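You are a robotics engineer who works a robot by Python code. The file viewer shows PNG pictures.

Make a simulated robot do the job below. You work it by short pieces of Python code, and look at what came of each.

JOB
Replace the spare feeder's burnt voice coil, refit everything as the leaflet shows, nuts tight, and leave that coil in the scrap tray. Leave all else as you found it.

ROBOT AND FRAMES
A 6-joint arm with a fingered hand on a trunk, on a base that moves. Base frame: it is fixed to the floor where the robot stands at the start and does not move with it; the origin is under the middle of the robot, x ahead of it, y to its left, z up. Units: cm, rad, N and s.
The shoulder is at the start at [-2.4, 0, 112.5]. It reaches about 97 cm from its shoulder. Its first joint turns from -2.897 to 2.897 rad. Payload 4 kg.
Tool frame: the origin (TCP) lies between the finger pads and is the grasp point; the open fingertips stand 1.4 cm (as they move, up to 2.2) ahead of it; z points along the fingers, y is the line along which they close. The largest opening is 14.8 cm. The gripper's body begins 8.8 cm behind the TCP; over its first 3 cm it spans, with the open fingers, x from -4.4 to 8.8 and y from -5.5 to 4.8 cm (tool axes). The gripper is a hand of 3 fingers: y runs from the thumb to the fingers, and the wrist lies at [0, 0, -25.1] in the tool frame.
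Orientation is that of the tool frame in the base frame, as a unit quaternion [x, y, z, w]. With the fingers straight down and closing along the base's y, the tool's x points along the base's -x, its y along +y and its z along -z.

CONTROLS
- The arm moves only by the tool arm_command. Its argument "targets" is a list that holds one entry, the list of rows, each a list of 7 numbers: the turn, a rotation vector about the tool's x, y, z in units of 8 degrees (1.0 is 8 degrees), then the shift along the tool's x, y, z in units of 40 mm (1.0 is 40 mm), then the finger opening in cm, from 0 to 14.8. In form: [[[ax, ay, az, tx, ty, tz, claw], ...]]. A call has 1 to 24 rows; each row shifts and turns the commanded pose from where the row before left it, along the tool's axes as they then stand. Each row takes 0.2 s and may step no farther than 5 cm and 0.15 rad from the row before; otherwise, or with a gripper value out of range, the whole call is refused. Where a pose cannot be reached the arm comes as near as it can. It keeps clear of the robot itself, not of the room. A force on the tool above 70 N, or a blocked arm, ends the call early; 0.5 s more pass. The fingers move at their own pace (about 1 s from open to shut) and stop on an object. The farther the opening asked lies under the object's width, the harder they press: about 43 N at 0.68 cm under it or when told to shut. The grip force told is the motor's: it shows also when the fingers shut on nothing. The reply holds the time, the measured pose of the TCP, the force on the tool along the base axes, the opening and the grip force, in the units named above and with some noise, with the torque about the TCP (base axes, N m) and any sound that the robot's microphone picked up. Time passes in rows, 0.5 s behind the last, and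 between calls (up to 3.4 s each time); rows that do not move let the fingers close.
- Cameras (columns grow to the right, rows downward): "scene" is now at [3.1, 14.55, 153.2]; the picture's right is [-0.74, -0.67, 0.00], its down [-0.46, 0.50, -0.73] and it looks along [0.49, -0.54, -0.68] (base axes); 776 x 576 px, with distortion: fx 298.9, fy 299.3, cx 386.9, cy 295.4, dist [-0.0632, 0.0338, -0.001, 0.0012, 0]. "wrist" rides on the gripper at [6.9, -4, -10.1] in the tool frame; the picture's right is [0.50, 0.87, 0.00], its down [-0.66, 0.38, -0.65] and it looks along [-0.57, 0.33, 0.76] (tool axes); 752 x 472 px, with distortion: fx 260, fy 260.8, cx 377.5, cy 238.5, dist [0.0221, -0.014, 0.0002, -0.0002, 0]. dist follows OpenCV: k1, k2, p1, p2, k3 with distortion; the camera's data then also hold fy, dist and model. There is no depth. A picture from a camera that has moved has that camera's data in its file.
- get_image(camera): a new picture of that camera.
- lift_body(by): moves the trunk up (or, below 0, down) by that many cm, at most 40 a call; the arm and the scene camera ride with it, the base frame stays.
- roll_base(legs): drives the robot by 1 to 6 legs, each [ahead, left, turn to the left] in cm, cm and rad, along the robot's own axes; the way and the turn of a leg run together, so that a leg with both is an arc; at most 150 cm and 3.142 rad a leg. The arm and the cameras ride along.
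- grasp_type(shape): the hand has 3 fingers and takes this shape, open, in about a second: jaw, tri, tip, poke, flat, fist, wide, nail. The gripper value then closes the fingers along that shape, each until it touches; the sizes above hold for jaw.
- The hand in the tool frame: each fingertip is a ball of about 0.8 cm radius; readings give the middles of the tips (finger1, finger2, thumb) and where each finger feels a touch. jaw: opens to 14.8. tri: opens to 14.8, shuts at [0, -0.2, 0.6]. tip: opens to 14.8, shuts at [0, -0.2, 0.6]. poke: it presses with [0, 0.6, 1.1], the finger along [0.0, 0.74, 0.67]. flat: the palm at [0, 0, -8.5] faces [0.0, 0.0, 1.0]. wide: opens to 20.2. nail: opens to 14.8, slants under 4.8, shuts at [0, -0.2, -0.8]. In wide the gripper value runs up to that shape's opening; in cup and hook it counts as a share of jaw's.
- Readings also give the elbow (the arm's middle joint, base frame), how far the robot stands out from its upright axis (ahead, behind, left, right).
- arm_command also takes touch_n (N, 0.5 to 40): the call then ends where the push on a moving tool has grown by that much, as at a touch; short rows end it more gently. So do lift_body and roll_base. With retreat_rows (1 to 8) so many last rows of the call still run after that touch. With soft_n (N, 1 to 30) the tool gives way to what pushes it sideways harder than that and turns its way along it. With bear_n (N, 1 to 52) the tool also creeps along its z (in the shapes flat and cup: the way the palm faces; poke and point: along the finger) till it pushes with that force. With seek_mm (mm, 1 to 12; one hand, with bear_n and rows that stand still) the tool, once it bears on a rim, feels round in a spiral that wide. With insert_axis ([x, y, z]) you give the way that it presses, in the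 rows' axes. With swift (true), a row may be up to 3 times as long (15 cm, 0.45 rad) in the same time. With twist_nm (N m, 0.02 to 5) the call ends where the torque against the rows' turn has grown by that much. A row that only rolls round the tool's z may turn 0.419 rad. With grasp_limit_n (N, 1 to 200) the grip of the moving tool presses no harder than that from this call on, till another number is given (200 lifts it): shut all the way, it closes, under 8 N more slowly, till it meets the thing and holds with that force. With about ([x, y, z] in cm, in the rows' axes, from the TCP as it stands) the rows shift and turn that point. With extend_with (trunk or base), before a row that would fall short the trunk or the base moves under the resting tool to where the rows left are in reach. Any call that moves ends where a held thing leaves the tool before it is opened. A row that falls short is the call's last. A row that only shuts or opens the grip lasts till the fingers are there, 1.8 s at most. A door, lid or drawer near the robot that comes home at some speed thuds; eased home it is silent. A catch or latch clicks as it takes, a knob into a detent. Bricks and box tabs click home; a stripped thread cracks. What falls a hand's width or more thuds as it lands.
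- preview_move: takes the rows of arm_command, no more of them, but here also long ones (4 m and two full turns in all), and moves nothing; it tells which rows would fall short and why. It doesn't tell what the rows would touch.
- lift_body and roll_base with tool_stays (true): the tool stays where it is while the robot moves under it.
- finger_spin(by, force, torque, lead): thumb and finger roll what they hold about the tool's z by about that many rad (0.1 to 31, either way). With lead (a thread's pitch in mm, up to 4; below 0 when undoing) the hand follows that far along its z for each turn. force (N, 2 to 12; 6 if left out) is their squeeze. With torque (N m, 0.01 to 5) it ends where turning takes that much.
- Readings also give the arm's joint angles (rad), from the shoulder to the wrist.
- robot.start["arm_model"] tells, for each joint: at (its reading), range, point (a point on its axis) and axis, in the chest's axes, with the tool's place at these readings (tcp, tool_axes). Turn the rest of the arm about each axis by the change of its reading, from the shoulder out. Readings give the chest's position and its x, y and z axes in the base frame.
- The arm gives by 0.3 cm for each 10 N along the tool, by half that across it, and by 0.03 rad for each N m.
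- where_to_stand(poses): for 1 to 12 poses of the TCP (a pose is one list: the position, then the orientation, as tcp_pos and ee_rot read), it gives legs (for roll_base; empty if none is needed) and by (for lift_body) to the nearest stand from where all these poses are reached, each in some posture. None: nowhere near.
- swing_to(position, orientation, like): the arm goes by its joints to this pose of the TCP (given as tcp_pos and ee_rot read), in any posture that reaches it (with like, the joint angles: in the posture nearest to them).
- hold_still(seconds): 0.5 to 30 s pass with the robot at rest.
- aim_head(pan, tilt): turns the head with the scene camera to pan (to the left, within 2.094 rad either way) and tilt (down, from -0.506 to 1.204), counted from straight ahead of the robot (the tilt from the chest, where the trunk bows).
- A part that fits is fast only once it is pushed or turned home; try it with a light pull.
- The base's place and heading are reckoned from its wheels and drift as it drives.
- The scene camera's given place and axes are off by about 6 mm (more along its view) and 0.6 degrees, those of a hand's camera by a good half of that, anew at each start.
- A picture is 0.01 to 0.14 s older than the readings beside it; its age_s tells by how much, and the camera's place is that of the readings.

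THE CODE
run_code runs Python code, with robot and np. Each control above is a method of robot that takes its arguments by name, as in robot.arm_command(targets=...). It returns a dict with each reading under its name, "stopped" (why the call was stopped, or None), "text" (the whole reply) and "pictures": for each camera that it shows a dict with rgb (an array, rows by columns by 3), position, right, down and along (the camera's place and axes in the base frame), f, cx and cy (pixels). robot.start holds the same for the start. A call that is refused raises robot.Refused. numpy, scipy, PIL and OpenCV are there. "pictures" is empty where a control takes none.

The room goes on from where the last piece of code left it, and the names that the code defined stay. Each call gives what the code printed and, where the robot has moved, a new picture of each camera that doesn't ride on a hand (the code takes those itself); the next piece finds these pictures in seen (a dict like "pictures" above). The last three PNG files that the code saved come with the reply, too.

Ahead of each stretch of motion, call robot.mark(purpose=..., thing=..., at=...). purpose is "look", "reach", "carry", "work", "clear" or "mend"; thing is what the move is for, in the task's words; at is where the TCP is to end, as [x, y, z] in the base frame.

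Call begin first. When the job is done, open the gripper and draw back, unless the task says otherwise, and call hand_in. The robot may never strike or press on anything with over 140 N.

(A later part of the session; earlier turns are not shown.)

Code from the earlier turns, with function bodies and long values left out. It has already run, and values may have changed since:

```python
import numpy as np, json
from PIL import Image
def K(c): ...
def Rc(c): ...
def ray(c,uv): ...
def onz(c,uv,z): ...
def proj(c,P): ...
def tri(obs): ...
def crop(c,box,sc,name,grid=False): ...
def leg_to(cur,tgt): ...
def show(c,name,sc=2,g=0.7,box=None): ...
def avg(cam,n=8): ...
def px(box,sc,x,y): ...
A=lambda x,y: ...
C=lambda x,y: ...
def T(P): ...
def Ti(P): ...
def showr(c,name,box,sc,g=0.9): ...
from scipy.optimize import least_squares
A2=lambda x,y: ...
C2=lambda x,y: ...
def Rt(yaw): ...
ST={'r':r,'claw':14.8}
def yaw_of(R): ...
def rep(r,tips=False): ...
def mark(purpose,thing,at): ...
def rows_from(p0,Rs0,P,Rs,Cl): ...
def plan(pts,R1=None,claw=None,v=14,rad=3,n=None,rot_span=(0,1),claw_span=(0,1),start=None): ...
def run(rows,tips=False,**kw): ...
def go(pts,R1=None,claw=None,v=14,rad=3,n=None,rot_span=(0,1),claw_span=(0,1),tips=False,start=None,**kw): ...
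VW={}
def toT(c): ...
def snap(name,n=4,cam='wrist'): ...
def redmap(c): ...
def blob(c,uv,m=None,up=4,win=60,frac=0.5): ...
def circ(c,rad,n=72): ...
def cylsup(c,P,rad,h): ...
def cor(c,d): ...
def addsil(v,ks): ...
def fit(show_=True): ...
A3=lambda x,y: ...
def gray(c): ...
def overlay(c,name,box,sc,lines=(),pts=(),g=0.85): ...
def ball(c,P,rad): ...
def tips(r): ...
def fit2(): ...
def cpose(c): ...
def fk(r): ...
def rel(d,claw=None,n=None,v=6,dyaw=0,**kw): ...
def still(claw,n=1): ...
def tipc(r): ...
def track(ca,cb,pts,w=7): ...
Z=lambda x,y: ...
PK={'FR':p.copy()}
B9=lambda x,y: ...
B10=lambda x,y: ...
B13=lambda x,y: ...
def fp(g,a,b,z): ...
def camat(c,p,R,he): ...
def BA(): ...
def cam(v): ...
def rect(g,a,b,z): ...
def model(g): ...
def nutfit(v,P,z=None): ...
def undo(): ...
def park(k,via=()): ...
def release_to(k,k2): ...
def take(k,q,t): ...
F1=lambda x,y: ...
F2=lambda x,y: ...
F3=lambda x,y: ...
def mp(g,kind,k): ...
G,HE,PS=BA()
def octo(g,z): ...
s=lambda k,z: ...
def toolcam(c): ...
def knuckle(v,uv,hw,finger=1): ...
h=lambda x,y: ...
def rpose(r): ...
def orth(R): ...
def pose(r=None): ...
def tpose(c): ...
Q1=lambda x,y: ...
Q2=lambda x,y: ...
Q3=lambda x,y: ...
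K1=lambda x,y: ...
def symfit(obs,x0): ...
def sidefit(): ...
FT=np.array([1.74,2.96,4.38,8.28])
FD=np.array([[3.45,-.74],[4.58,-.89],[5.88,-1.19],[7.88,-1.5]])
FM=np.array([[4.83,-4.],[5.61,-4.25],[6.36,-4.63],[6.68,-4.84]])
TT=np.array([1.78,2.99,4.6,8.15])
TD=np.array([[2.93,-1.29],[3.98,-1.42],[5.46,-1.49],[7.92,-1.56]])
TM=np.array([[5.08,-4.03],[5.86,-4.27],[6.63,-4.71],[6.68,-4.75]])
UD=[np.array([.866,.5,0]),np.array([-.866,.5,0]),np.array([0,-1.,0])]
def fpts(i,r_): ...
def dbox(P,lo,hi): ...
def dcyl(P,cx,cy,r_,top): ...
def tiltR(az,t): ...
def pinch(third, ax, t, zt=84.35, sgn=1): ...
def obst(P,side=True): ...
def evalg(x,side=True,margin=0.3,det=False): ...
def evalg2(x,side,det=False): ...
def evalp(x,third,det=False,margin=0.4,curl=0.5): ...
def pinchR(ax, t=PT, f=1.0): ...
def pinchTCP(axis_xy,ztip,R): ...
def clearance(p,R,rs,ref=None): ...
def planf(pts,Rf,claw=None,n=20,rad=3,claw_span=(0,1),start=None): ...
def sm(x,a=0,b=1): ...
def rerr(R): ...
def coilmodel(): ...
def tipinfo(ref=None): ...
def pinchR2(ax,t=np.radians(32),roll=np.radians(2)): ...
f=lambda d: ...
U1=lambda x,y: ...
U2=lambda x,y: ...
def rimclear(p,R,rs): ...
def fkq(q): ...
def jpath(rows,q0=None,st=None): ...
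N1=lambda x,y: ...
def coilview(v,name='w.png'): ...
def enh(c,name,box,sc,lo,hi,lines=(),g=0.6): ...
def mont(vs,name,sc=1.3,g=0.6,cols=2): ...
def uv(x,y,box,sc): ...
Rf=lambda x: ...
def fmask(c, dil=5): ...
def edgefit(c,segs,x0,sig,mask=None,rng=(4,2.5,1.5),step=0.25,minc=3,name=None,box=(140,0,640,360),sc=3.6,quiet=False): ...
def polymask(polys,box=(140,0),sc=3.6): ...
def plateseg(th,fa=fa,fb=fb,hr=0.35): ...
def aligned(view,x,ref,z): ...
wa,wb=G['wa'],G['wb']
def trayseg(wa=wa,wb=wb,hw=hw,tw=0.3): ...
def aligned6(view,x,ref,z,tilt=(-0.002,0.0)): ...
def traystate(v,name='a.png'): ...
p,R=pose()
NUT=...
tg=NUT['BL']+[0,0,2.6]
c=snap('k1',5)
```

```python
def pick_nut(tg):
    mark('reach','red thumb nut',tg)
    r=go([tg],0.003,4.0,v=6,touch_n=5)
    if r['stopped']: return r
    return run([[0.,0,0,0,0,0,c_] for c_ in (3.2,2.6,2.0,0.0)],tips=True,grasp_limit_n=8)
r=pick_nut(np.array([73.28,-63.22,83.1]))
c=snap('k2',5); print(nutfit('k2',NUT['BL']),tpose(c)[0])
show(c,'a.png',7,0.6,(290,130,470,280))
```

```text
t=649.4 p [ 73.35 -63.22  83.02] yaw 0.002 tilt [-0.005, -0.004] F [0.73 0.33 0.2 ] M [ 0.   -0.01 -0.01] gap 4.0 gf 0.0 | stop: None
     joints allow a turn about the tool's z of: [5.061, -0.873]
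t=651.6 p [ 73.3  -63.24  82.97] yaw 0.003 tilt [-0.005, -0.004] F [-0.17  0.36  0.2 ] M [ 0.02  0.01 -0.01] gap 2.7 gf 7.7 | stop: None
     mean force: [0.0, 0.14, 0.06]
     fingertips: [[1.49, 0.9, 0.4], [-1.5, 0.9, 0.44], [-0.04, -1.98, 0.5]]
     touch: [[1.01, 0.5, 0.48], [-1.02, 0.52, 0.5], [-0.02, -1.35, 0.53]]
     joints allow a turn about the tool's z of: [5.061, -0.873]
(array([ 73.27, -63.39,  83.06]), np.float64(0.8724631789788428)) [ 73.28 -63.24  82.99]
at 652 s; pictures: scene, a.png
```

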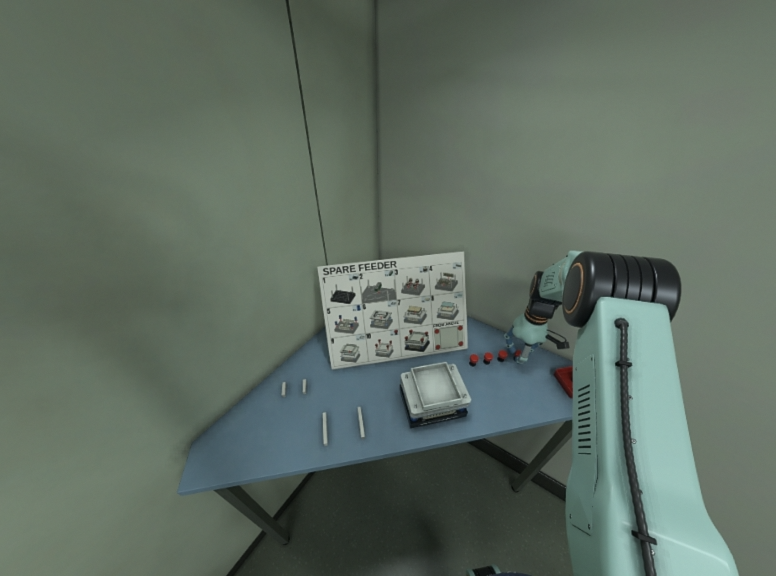

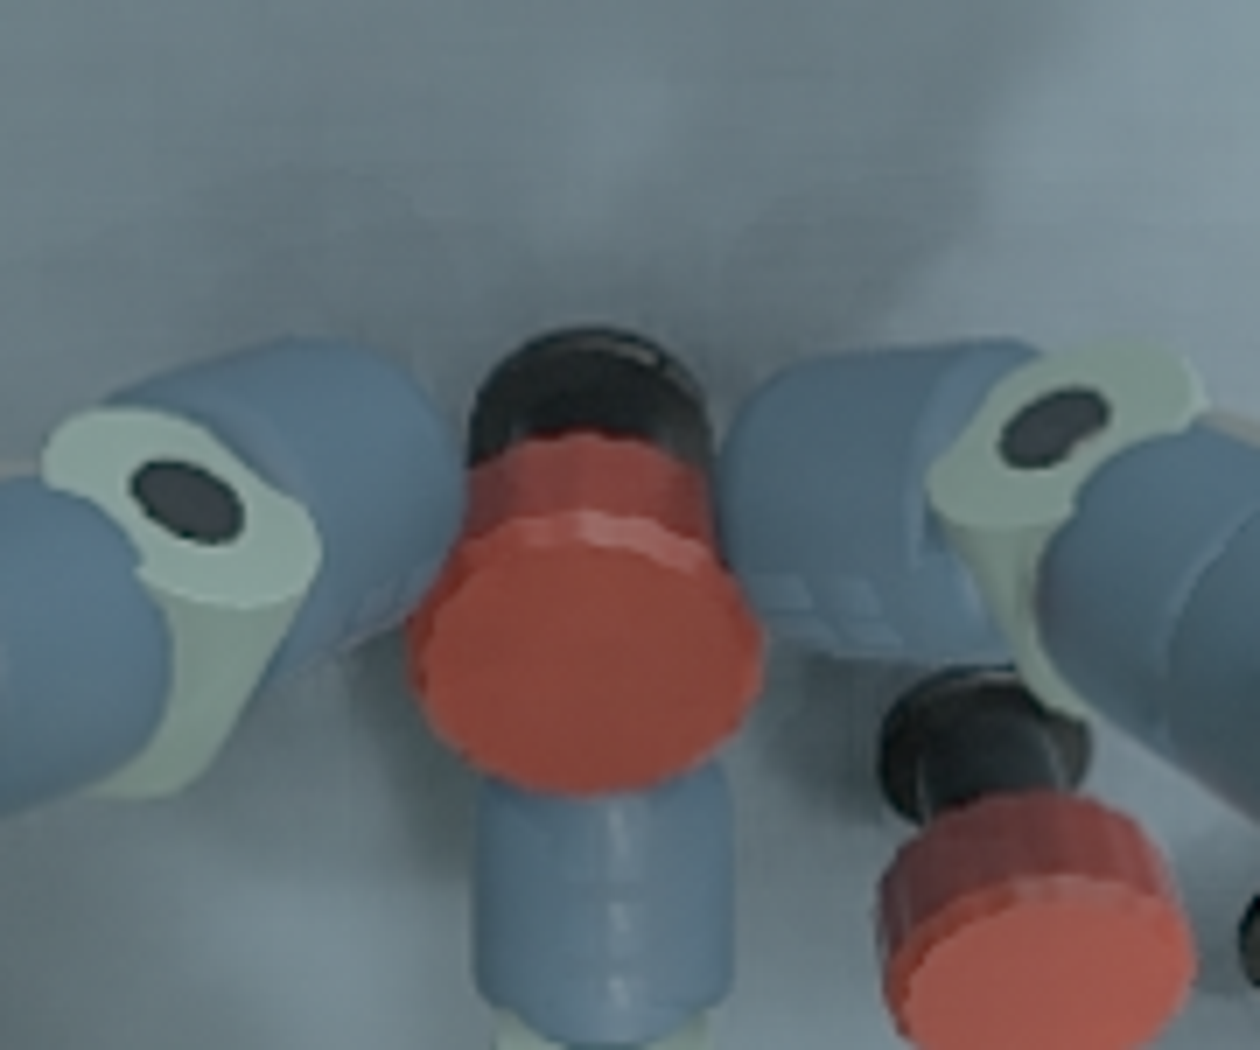

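```python
def held_off(r):
    import ast
    l=[l for l in r['text'].split('\n') if l.startswith('touch')][0]; P=np.array(ast.literal_eval(l.split(':',1)[1].strip()))
    s=least_squares(lambda x:np.hypot(P[:,0]-x[0],P[:,1]-x[1])-1.22,[0,0]).x; return s,P[:,2]
print(held_off(ST['r']))
p,R=pose(); S=mp(G,'s','BL')
tg=np.array([S[0],S[1]+0.14,93.2])
mark('carry','red thumb nut',tg)
r=go([[p[0],p[1],95.3],[tg[0],tg[1],95.3],tg],0.003,v=17,rad=5,tips=True)
c=snap('k3',6); print(held_off(r))
p,R=tpose(c); print(nutfit('k3',p+[0,-0.14,0.07])[0]-p)
def footview(v,k,name='a.png',off=(0,-0.14,0.07)):
    p,R=tpose(VW[v]); top=p+np.array(off)
    overlay(cam(v),name,(300,110,460,260),9,[circ(mp(G,'s',k),0.25),circ(np.r_[mp(G,'s',k)[:2],87.8],0.35),circ(top-[0,0,3.08],0.9),circ(top-[0,0,0.1],1.24),octo(G,87.8),rect(G,wa,wb,G['zw'])],g=0.6)
footview('k3','BL'); footview('k2','BL','b.png')
```

```text
(array([-0.01, -0.14]), array([0.48, 0.5 , 0.53]))
t=654.6 p [ 70.27 -36.76  95.55] yaw -0.001 tilt [0.003, -0.002] F [-0.55 -0.25 -0.9 ] M [-0.02  0.   -0.01] gap 0.98 gf 0.0 | stop: stopped in row 13: the held thing left the tool; the commanded pose is now the measured one
     fingertips: [[0.96, 0.58, 0.66], [-1.13, 0.69, 0.58], [0.04, -1.38, 0.63]]
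     joints allow a turn about the tool's z of: [4.538, -1.222]
     heard: thud
     stopped in row 13: the held thing left the tool; the commanded pose is now the measured one
Traceback (most recent call last):
  File "code109", line 10, in <module>
    c=snap('k3',6); print(held_off(r))
                          ~~~~~~~~^^^
  File "code109", line 3, in held_off
    l=[l for l in r['text'].split('\n') if l.startswith('touch')][0]; P=np.array(ast.literal_eval(l.split(':',1)[1].strip()))
      ~~~~~~~~~~~~~~~~~~~~~~~~~~~~~~~~~~~~~~~~~~~~~~~~~~~~~~~~~~~^^^
IndexError: list index out of range
at 655 s; pictures: scene
```

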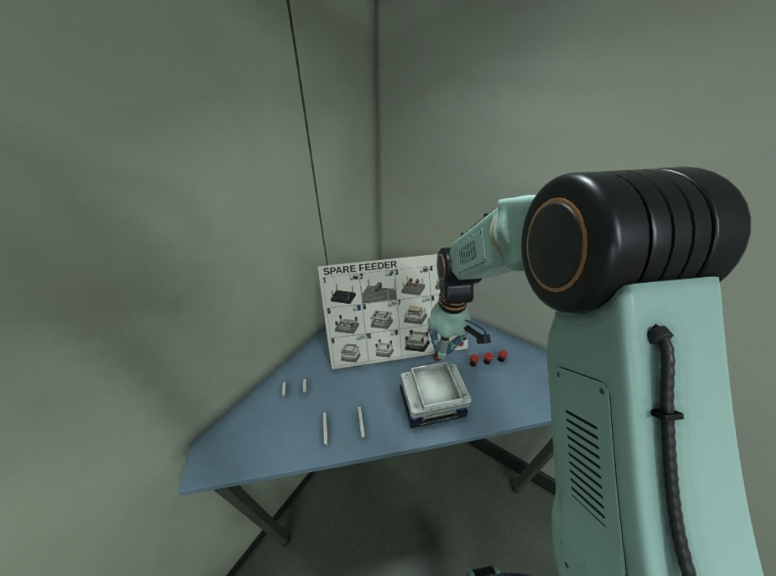

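```python
c=snap('k3',6); show(c,'a.png',2.4,0.7)
s=snap('s3',6,'scene'); show(s,'b.png',8,0.7,(380,310,560,440))
print(ST['r']['text'])
```

```text
time_s: 654.6
tcp_pos: [48.48, -62.71, 95.55]
ee_rot: [0.214, 0.977, -0.001, 0.001]
ft_force: [-0.6, 0.0, -0.9]
moment: [-0.02, 0.01, -0.01]
finger_gap: 0.98
grasp_force: 0.0
shape: tip
fingertips: [[0.96, 0.58, 0.66], [-1.13, 0.69, 0.58], [0.04, -1.38, 0.63]]
joint angles: [0.077, 0.436, 0.0, 1.775, 0.01, 0.794, -1.658]
elbow: [24.61, -49.14, 142.31]
joints allow a turn about the tool's z of: [4.538, -1.222]
trunk travel left (down, up): [-27.5, 4.2]
robot x, y, heading: [6.24, -38.85, -0.433]
stands out: [53.5, 27.8, 34.9, 26.0]
chest position: [1.5, -36.77, 112.88]
chest axes: [[0.8993, -0.4168, -0.1323], [0.4205, 0.9073, 0.0004], [0.1199, -0.056, 0.9912]]
head pan, tilt: [-0.201, 0.719]
heard: thud
stopped in row 13: the held thing left the tool; the commanded pose is now the measured one
at 655 s; pictures: a.png, b.png
```

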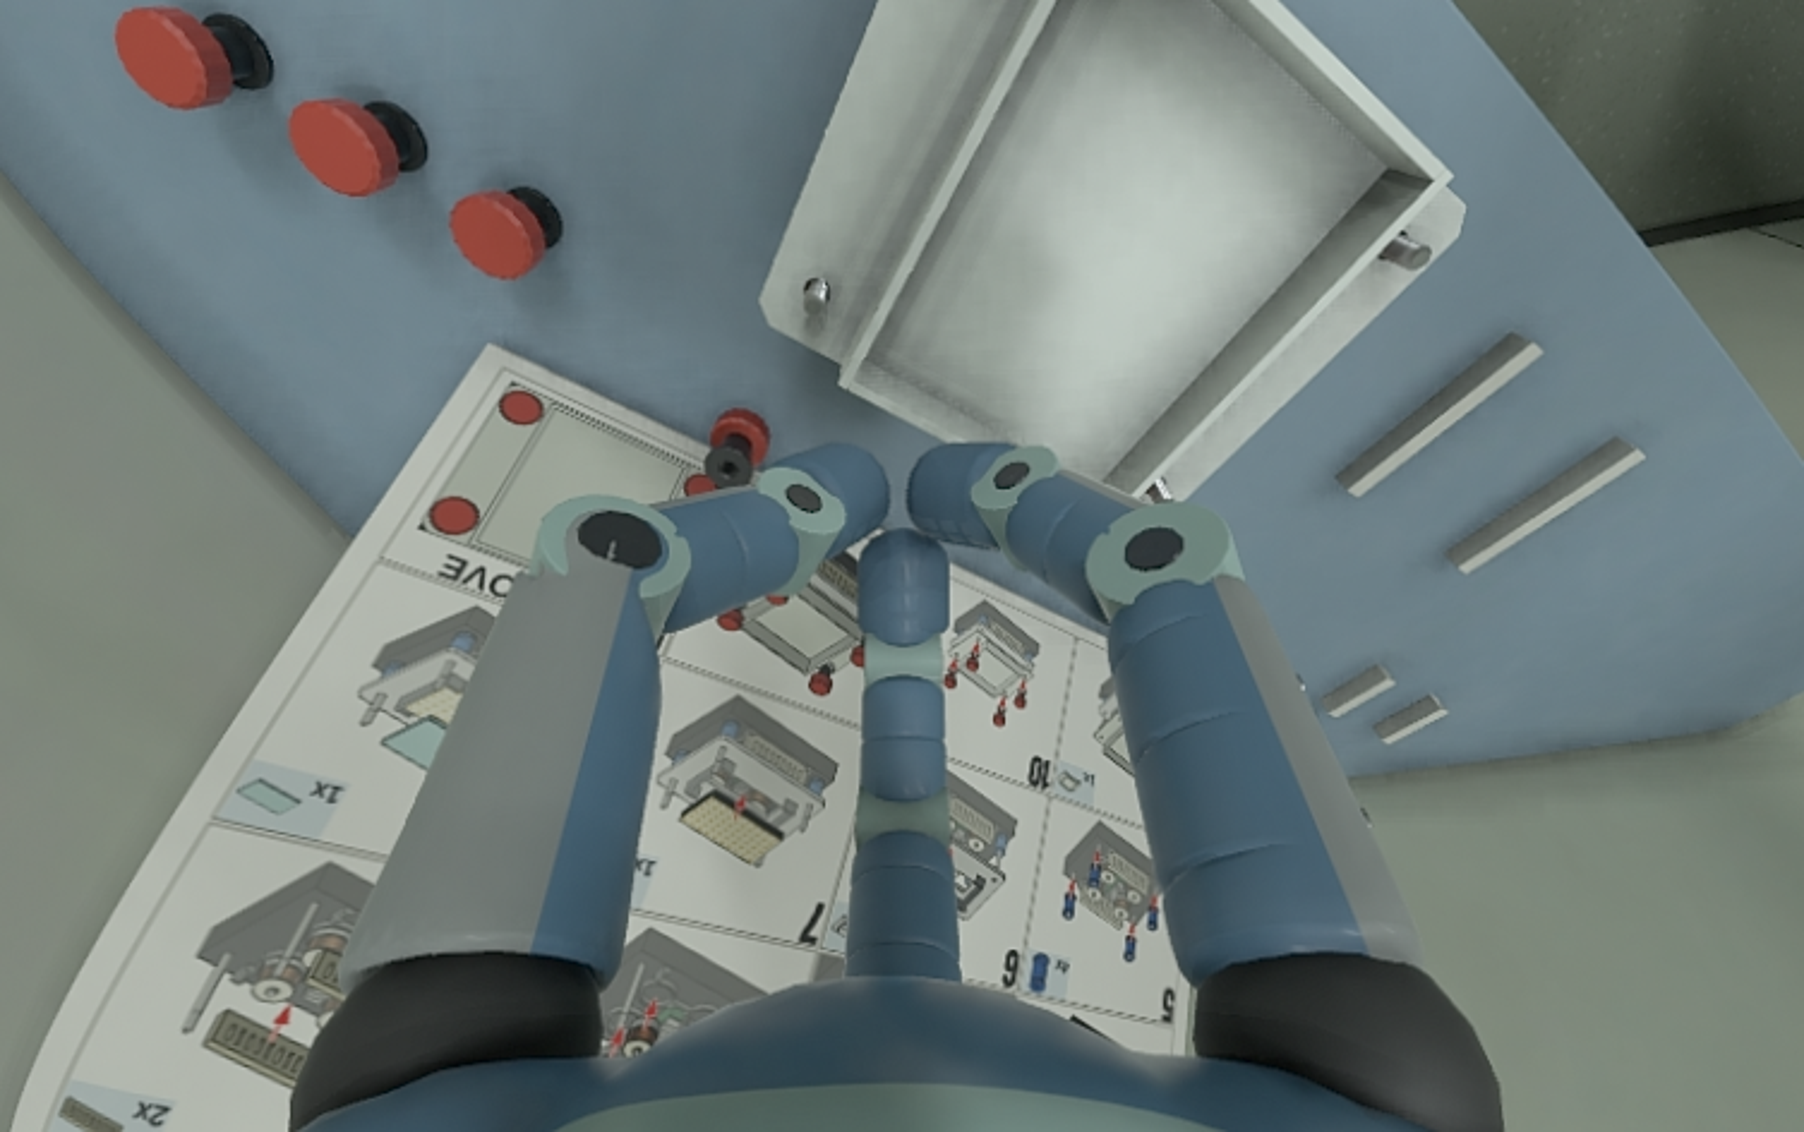

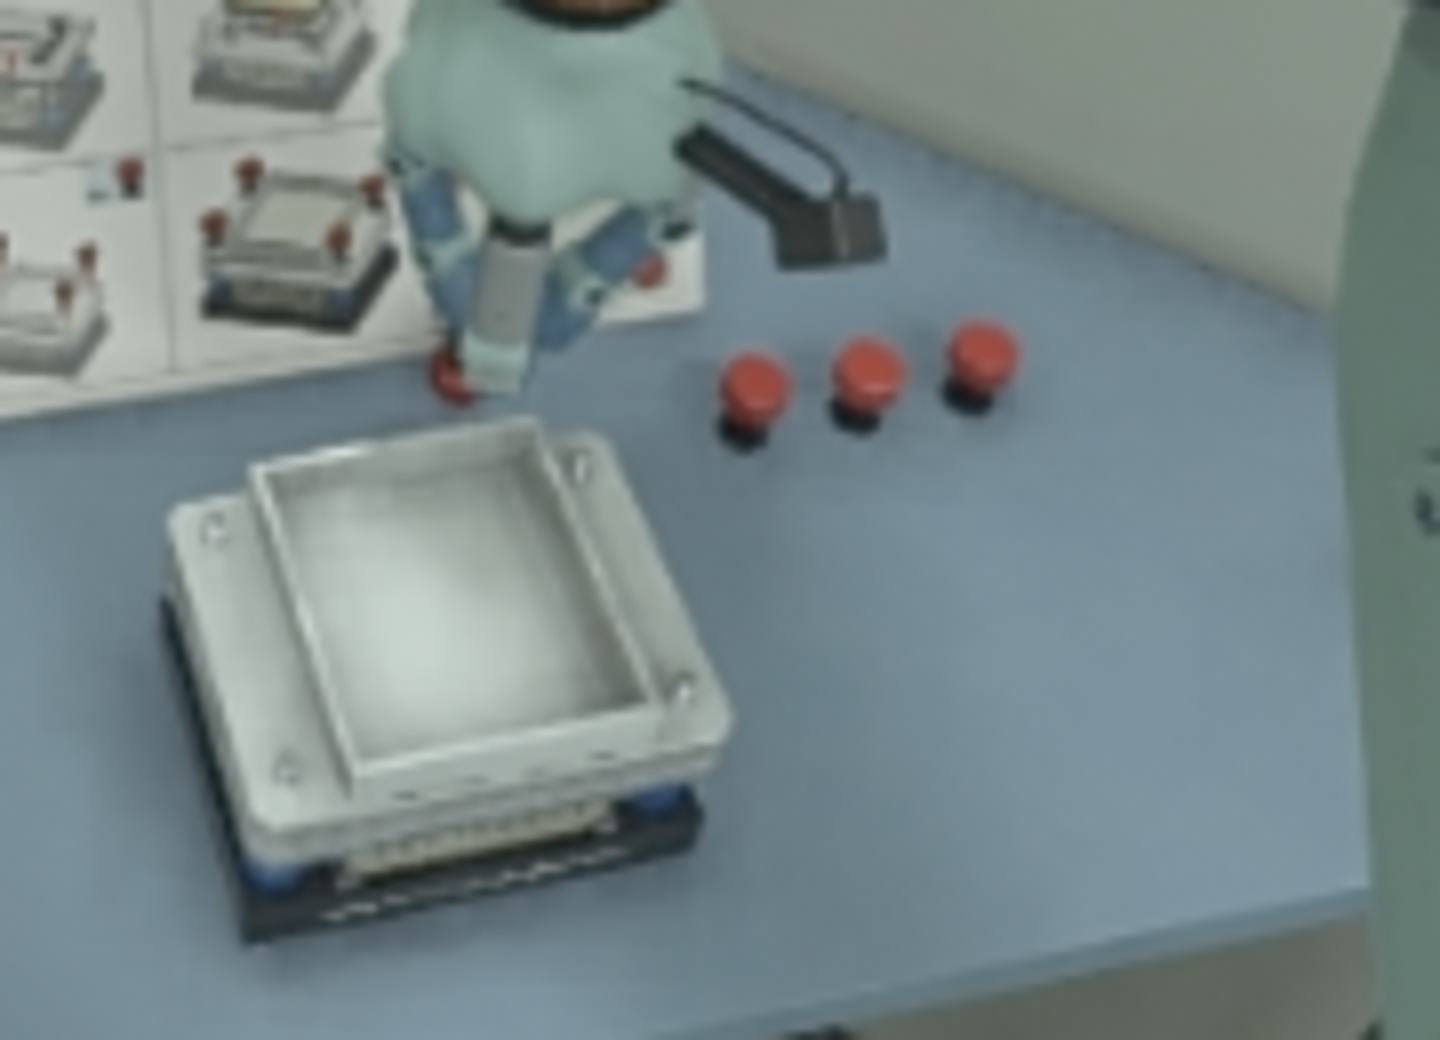

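```python
ims=[]
for v in ['w20','k2','pre_BL','w11','w16','w5']:
    rr=VW[v]['r']; print(v,rr['finger_gap'],rr['grasp_force'],[l for l in rr['text'].split('\n') if l.startswith(('touch','fingertips'))])
    a=VW[v]['rgb'][130:300,190:570]
    ims.append(np.array(Image.fromarray((np.clip(a/255.,0,1)**0.6*255).astype(np.uint8)).resize((950,425),Image.BICUBIC)))
Image.fromarray(np.vstack([np.hstack(ims[i:i+2]) for i in (0,2,4)])).save('a.png')
c=cam('k3'); show(c,'b.png',16,0.6,(275,155,345,215))
print(onz(c,uv(740,437,(0,0),2.4),80.9),onz(c,uv(729,466,(0,0),2.4),83.1))
print('leaflet foot',onz(c,uv(490,343,(0,0),2.4),80.0),onz(c,uv(700,440,(0,0),2.4),80.0),onz(c,uv(1100,632,(0,0),2.4),80.0))
import ast
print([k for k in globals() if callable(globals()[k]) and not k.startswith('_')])
```

```text
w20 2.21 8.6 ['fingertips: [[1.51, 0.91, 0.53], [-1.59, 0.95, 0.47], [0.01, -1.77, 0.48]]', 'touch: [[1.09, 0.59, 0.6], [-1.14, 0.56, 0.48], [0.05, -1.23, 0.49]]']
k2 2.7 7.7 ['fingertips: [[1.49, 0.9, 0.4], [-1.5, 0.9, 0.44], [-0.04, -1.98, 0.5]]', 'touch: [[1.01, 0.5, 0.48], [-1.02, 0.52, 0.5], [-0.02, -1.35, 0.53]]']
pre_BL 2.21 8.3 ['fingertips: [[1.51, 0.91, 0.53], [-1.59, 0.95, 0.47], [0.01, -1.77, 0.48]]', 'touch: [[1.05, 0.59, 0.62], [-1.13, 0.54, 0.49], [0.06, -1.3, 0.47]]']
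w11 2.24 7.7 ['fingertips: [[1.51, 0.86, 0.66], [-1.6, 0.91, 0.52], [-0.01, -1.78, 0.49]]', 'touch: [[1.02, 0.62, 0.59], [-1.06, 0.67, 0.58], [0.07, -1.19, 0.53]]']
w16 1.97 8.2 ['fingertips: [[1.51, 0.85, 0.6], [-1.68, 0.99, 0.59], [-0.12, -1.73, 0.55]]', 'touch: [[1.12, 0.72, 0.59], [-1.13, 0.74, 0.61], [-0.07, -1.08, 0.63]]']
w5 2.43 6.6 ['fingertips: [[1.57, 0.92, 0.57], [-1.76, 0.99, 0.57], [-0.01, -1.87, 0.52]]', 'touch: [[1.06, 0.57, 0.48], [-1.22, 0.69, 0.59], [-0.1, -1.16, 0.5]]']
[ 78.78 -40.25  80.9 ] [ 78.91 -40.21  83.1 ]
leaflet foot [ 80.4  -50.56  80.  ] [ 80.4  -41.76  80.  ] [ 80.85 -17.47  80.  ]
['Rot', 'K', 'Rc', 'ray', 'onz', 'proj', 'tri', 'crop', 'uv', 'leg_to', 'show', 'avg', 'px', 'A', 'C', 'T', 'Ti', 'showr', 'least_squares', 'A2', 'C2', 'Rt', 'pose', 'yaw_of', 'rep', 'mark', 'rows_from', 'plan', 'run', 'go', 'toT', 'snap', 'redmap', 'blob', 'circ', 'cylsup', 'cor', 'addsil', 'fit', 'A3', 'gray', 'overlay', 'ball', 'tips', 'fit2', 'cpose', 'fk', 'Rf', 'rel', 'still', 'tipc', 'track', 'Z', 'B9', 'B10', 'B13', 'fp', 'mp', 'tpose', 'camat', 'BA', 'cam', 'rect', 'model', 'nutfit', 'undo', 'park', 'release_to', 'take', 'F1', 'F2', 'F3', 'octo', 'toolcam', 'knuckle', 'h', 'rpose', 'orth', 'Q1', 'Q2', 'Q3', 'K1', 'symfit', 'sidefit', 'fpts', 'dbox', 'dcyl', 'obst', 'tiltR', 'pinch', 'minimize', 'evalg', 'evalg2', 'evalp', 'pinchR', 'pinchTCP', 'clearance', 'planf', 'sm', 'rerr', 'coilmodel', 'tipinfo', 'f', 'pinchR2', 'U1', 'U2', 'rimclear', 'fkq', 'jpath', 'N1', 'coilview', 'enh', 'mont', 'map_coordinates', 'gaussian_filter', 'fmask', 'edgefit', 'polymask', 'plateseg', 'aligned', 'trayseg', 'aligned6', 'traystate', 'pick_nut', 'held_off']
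at 655 s; pictures: a.png, b.png
```

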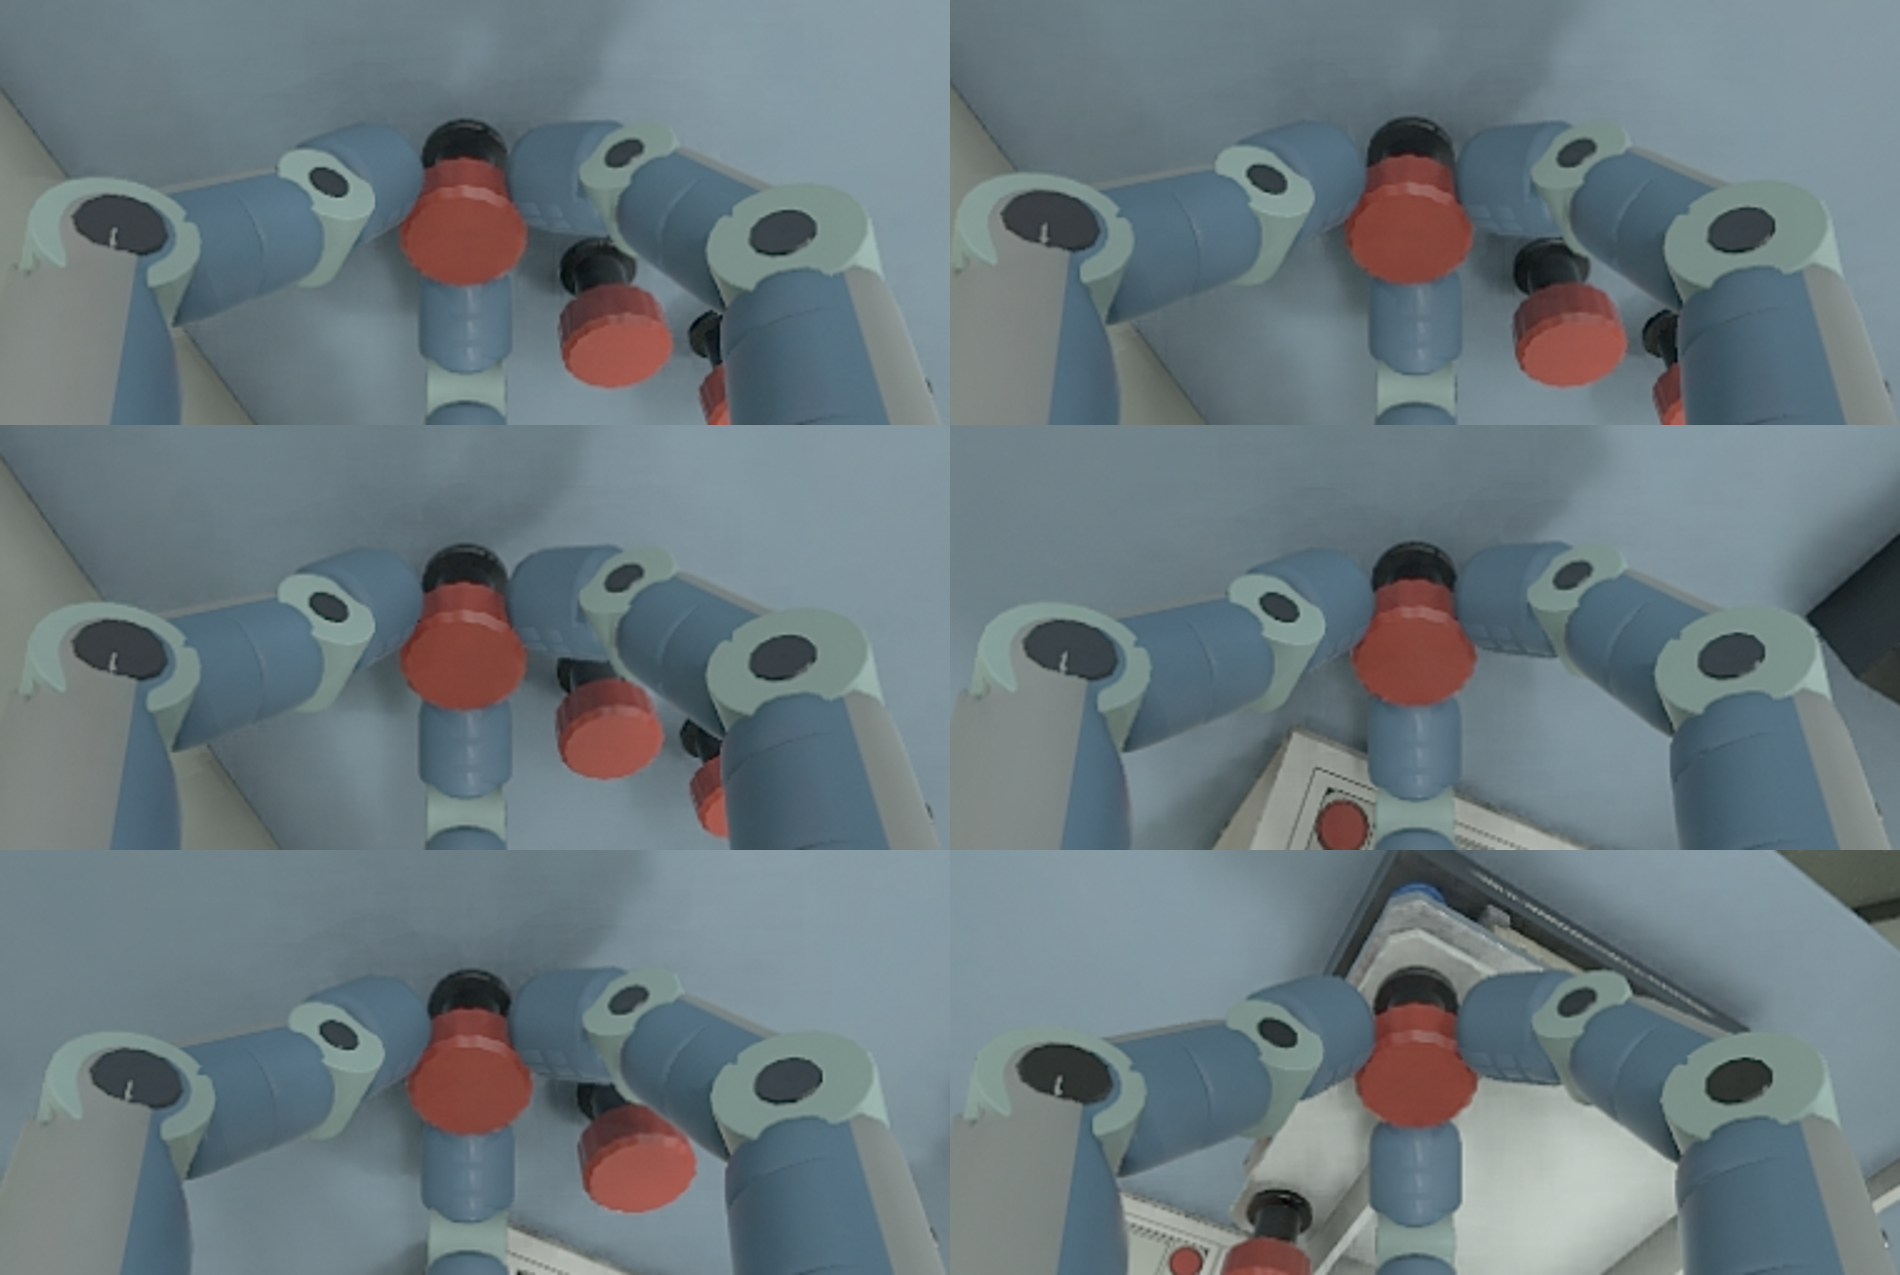

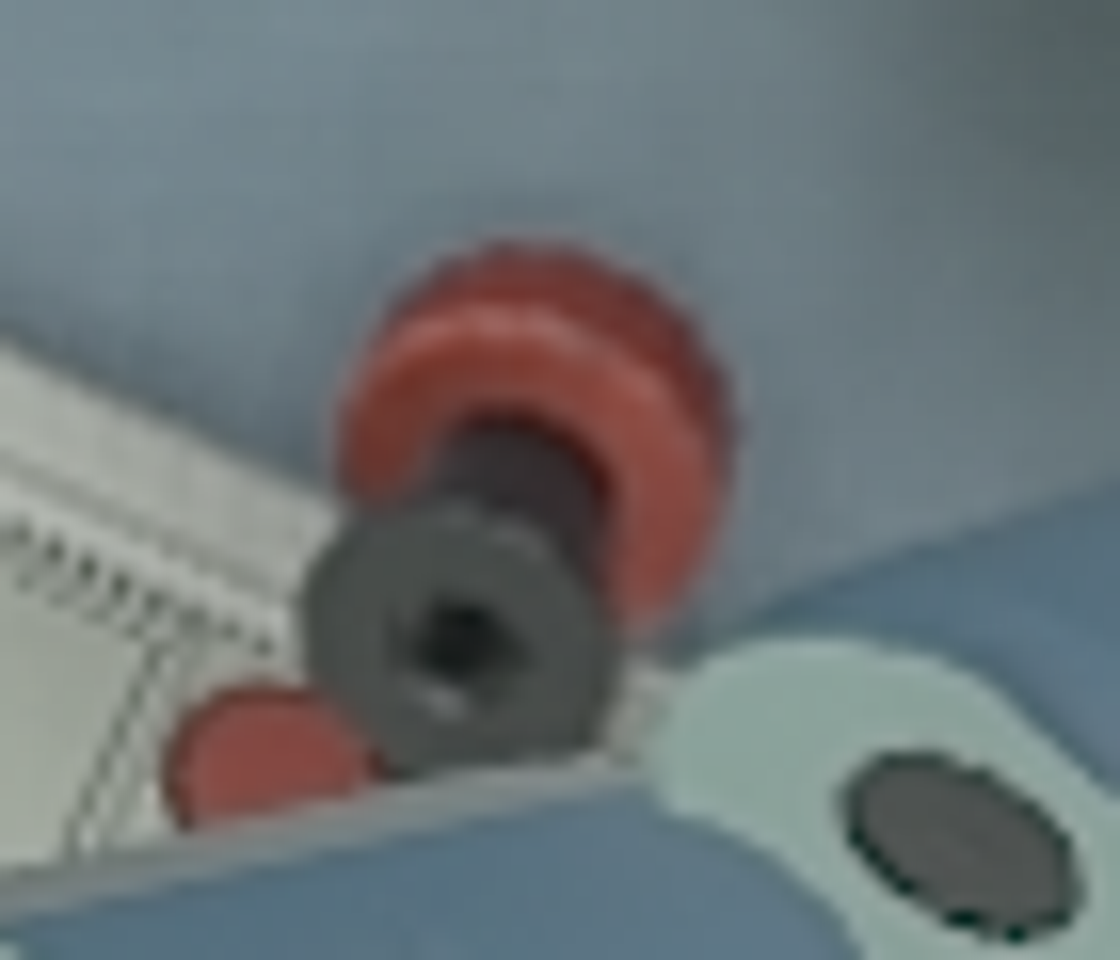

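```python
print('FT',FT,'\nFD',FD,'\nFM',FM,'\nTT',TT,'\nTD',TD,'\nTM',TM,'\nUD',UD)
def redc(v,u0,rad=9):
    c=cam(v); a=c['rgb']; x0,y0=int(u0[0]),int(u0[1]); w=a[y0-rad:y0+rad+1,x0-rad:x0+rad+1].astype(float)
    m=np.clip((w[...,0]-w[...,1])/(w[...,0]+w[...,1]+1)-0.15,0,0.1); yy,xx=np.mgrid[y0-rad:y0+rad+1,x0-rad:x0+rad+1]
    return np.array([(m*xx).sum(),(m*yy).sum()])/m.sum()
o1=[(cam('k3'),redc('k3',(521/2.4,407/2.4),13)),(cam('k1'),redc('k1',(944/2,648/2),12))]
o2=[(cam('k3'),redc('k3',(454/2.4,516/2.4),14)),(cam('k1'),redc('k1',(932/2,767/2),13))]
P1,e1=tri(o1);P2,e2=tri(o2);print(P1,e1,P2,e2)
o3=[(cam('k3'),uv(490,343,(0,0),2.4)),(cam('k1'),uv(912,590,(0,0),2))]; print(tri(o3))
s=VW['s3']; show(s,'a.png',5,0.7,(300,235,560,440))
show(cam('w9'),'b.png',2.4,0.7)
```

```text
FT [1.74 2.96 4.38 8.28] 
FD [[ 3.45 -0.74]
 [ 4.58 -0.89]
 [ 5.88 -1.19]
 [ 7.88 -1.5 ]] 
FM [[ 4.83 -4.  ]
 [ 5.61 -4.25]
 [ 6.36 -4.63]
 [ 6.68 -4.84]] 
TT [1.78 2.99 4.6  8.15] 
TD [[ 2.93 -1.29]
 [ 3.98 -1.42]
 [ 5.46 -1.49]
 [ 7.92 -1.56]] 
TM [[ 5.08 -4.03]
 [ 5.86 -4.27]
 [ 6.63 -4.71]
 [ 6.68 -4.75]] 
UD [array([0.87, 0.5 , 0.  ]), array([-0.87,  0.5 ,  0.  ]), array([ 0., -1.,  0.])]
[ 81.01 -48.25  82.38] [array([-0.,  0.]), array([ 0., -0.])] [ 83.51 -48.29  86.74] [array([ 0., -0.]), array([-0.,  0.])]
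(array([ 80.13, -50.39,  80.44]), [array([-0.1,  0.1]), array([ 0.1, -0.2])])
at 655 s; pictures: a.png, b.png
```

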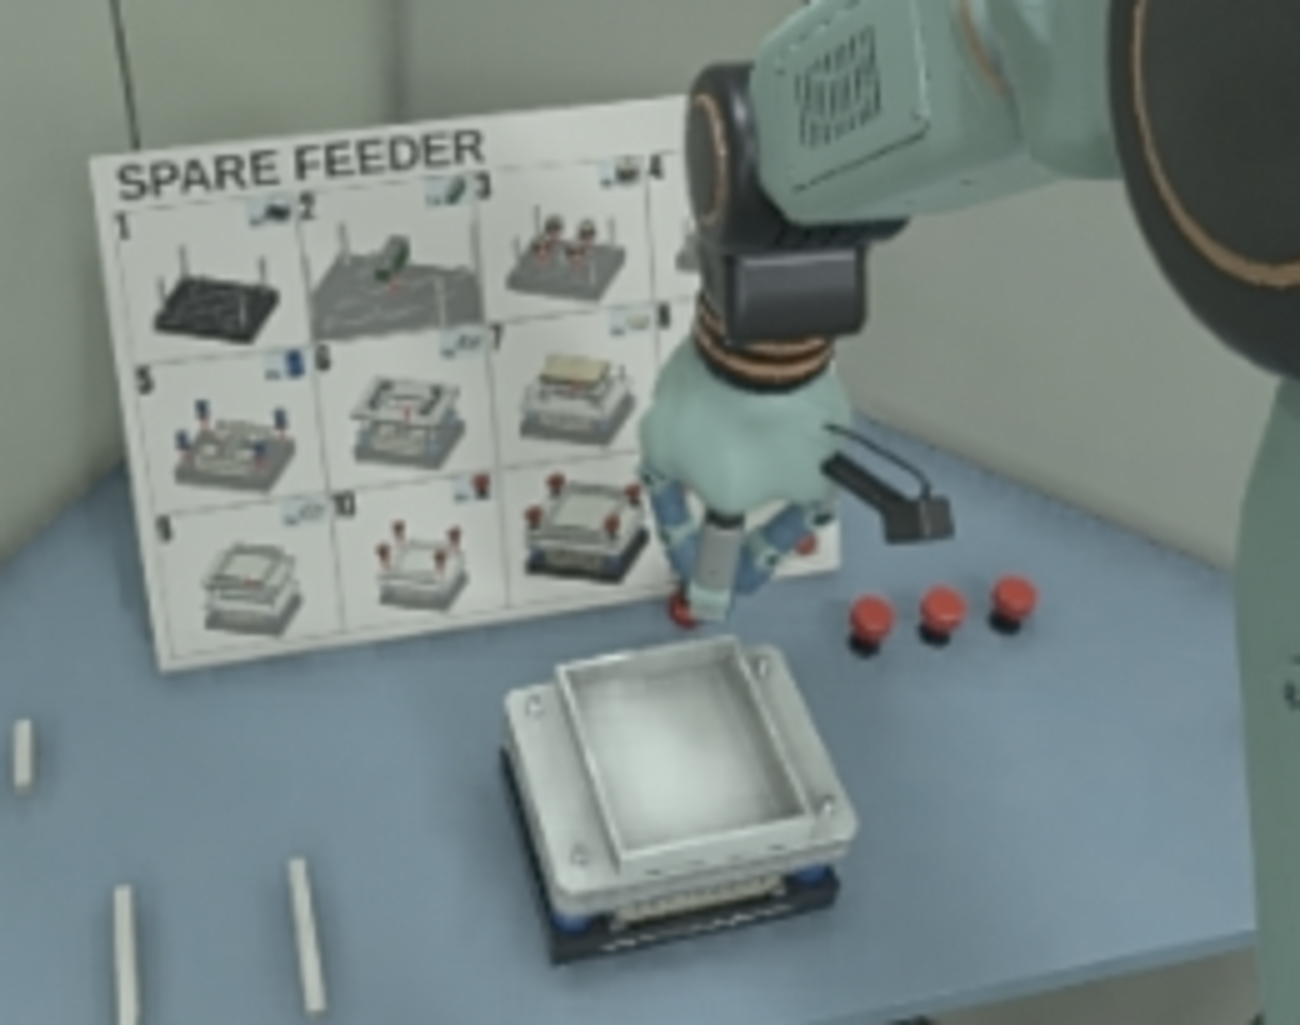

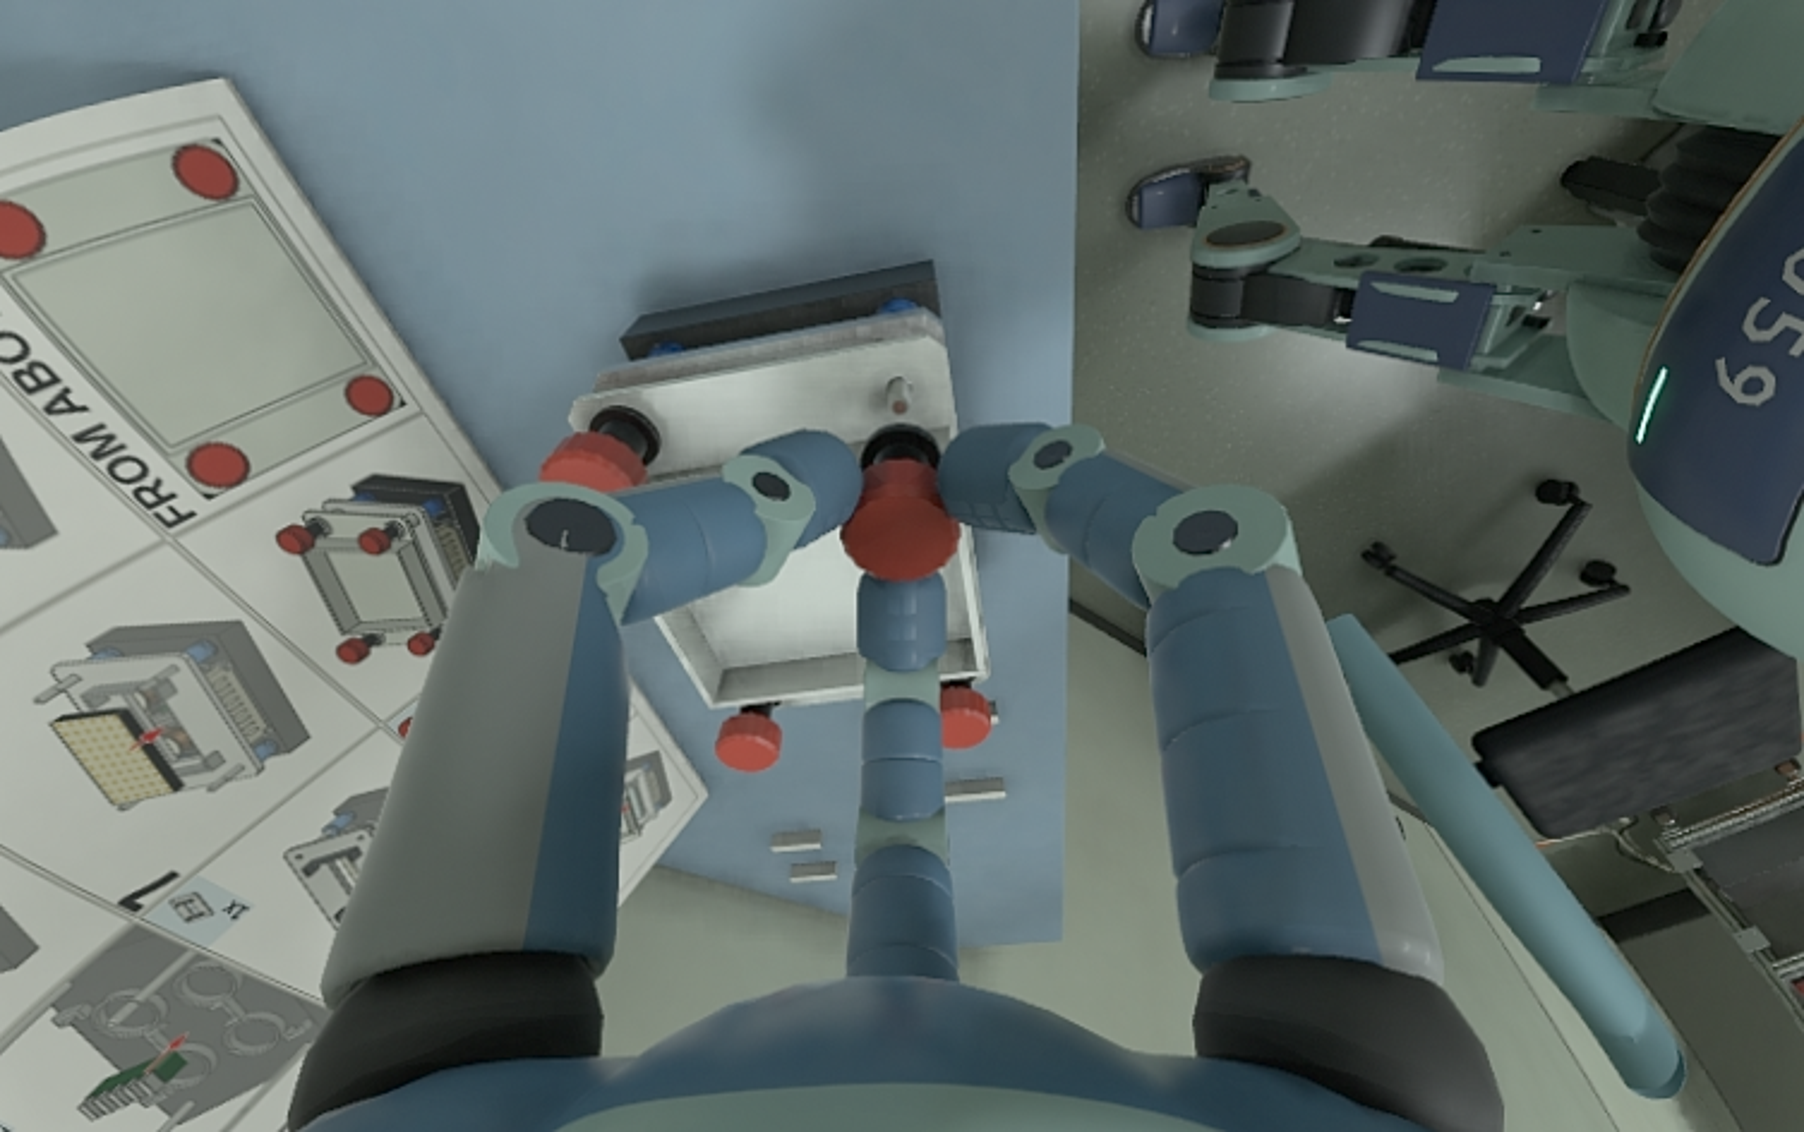

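```python
ST['claw']=1.0
p,R=pose()
tg=NUT['FL']+[0,0.02,2.4]
mark('reach','red thumb nut',tg)
r=go([[tg[0],tg[1],94.5],tg],0.003,4.4,v=17,rad=8,claw_span=(0.0,0.6))
c=snap('k4',5)
print(nutfit('k4',NUT['FL']),nutfit('k4',NUT['FL'],83.12),tpose(c)[0])
show(c,'a.png',2,0.7)
```

```text
t=657.2 p [ 74.37 -58.33  85.46] yaw 0.001 tilt [0.003, -0.003] F [-0.66  0.25 -0.7 ] M [0.02 0.04 0.  ] gap 4.31 gf 0.1 | stop: None
     joints allow a turn about the tool's z of: [5.061, -0.873]
(array([ 74.25, -58.56,  83.14]), np.float64(0.3513370731873248)) (array([ 74.27, -58.55,  83.06]), np.float64(0.3491627105509278)) [ 74.38 -58.35  85.46]
at 657 s; pictures: scene, a.png
```

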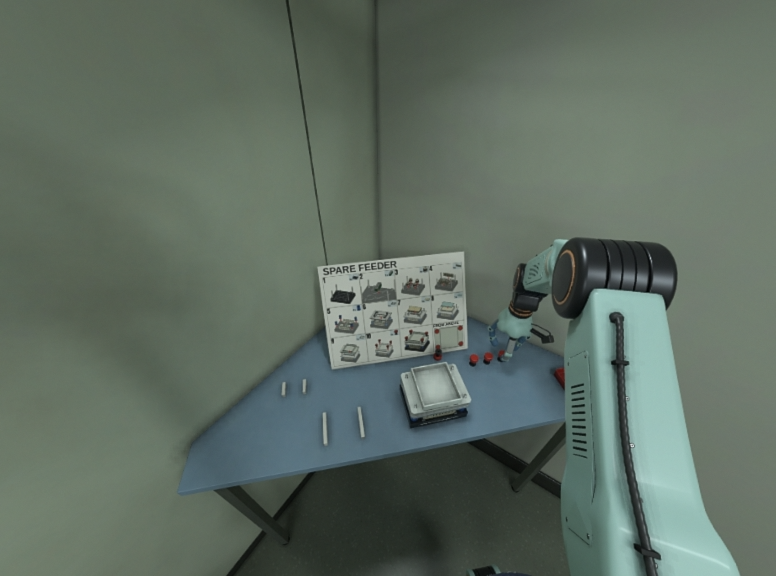

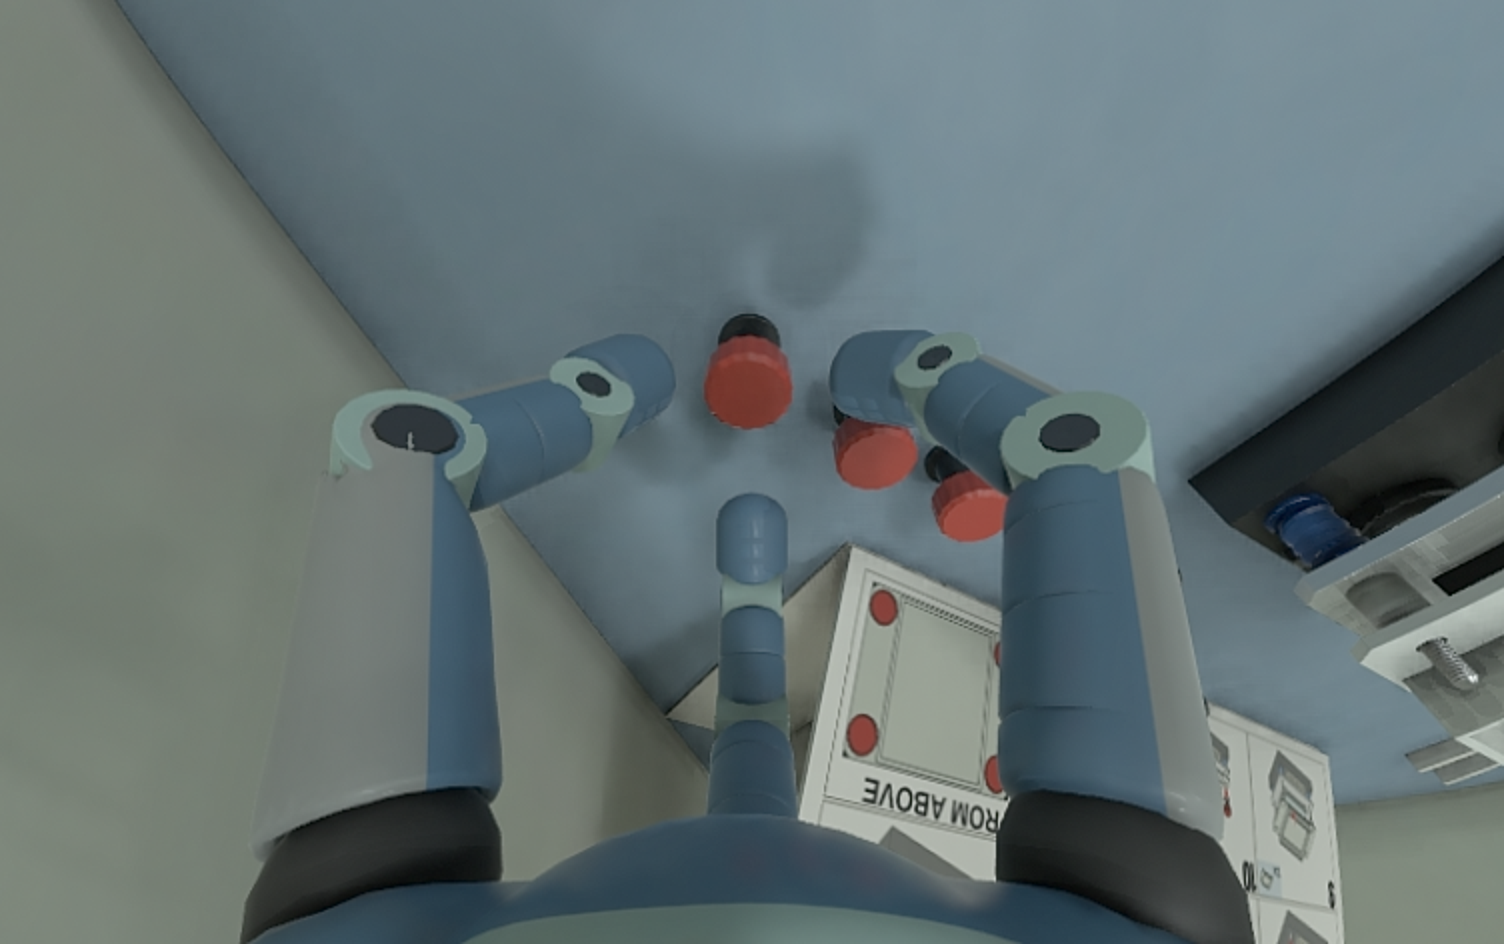

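```python
tg=np.array([74.30,-58.52,83.12])
mark('reach','red thumb nut',tg)
r=go([tg],0.003,3.6,v=6,touch_n=5,tips=True)
if not r['stopped']: r=run(still(0,1),tips=True,grasp_limit_n=7)
c=snap('k5',5); print(nutfit('k5',NUT['FL'])[0]-tpose(c)[0])
def gripmont(vs,name='a.png'):
    ims=[np.array(Image.fromarray((np.clip(VW[v]['rgb'][130:300,190:570]/255.,0,1)**0.6*255).astype(np.uint8)).resize((950,425),Image.BICUBIC)) for v in vs]
    if len(ims)%2: ims.append(ims[0]*0)
    Image.fromarray(np.vstack([np.hstack(ims[i:i+2]) for i in range(0,len(ims),2)])).save(name)
gripmont(['k5','k2','w20','w11'])
```

```text
t=658.9 p [ 74.35 -58.69  83.18] yaw 0.008 tilt [-0.005, -0.002] F [0.74 0.78 0.6 ] M [-0.01 -0.    0.03] gap 3.52 gf 0.1 | stop: None
     fingertips: [[2.2, 1.32, 0.65], [-2.29, 1.26, 0.54], [0.02, -2.61, 0.61]]
     joints allow a turn about the tool's z of: [5.061, -0.873]
t=660.1 p [ 74.26 -58.65  83.11] yaw 0.008 tilt [-0.007, -0.001] F [ 0.52 -0.64  0.6 ] M [-0.01  0.    0.  ] gap 2.32 gf 7.4 | stop: None
     mean force: [0.34, -0.16, 0.3]
     fingertips: [[1.48, 0.78, 0.44], [-1.61, 0.91, 0.51], [-0.07, -1.86, 0.56]]
     touch: [[1.17, 0.45, 0.5], [-1.13, 0.56, 0.48], [-0.01, -1.33, 0.56]]
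     joints allow a turn about the tool's z of: [5.061, -0.873]
[ 0.05 -0.08 -0.04]
at 660 s; pictures: scene, a.png
```

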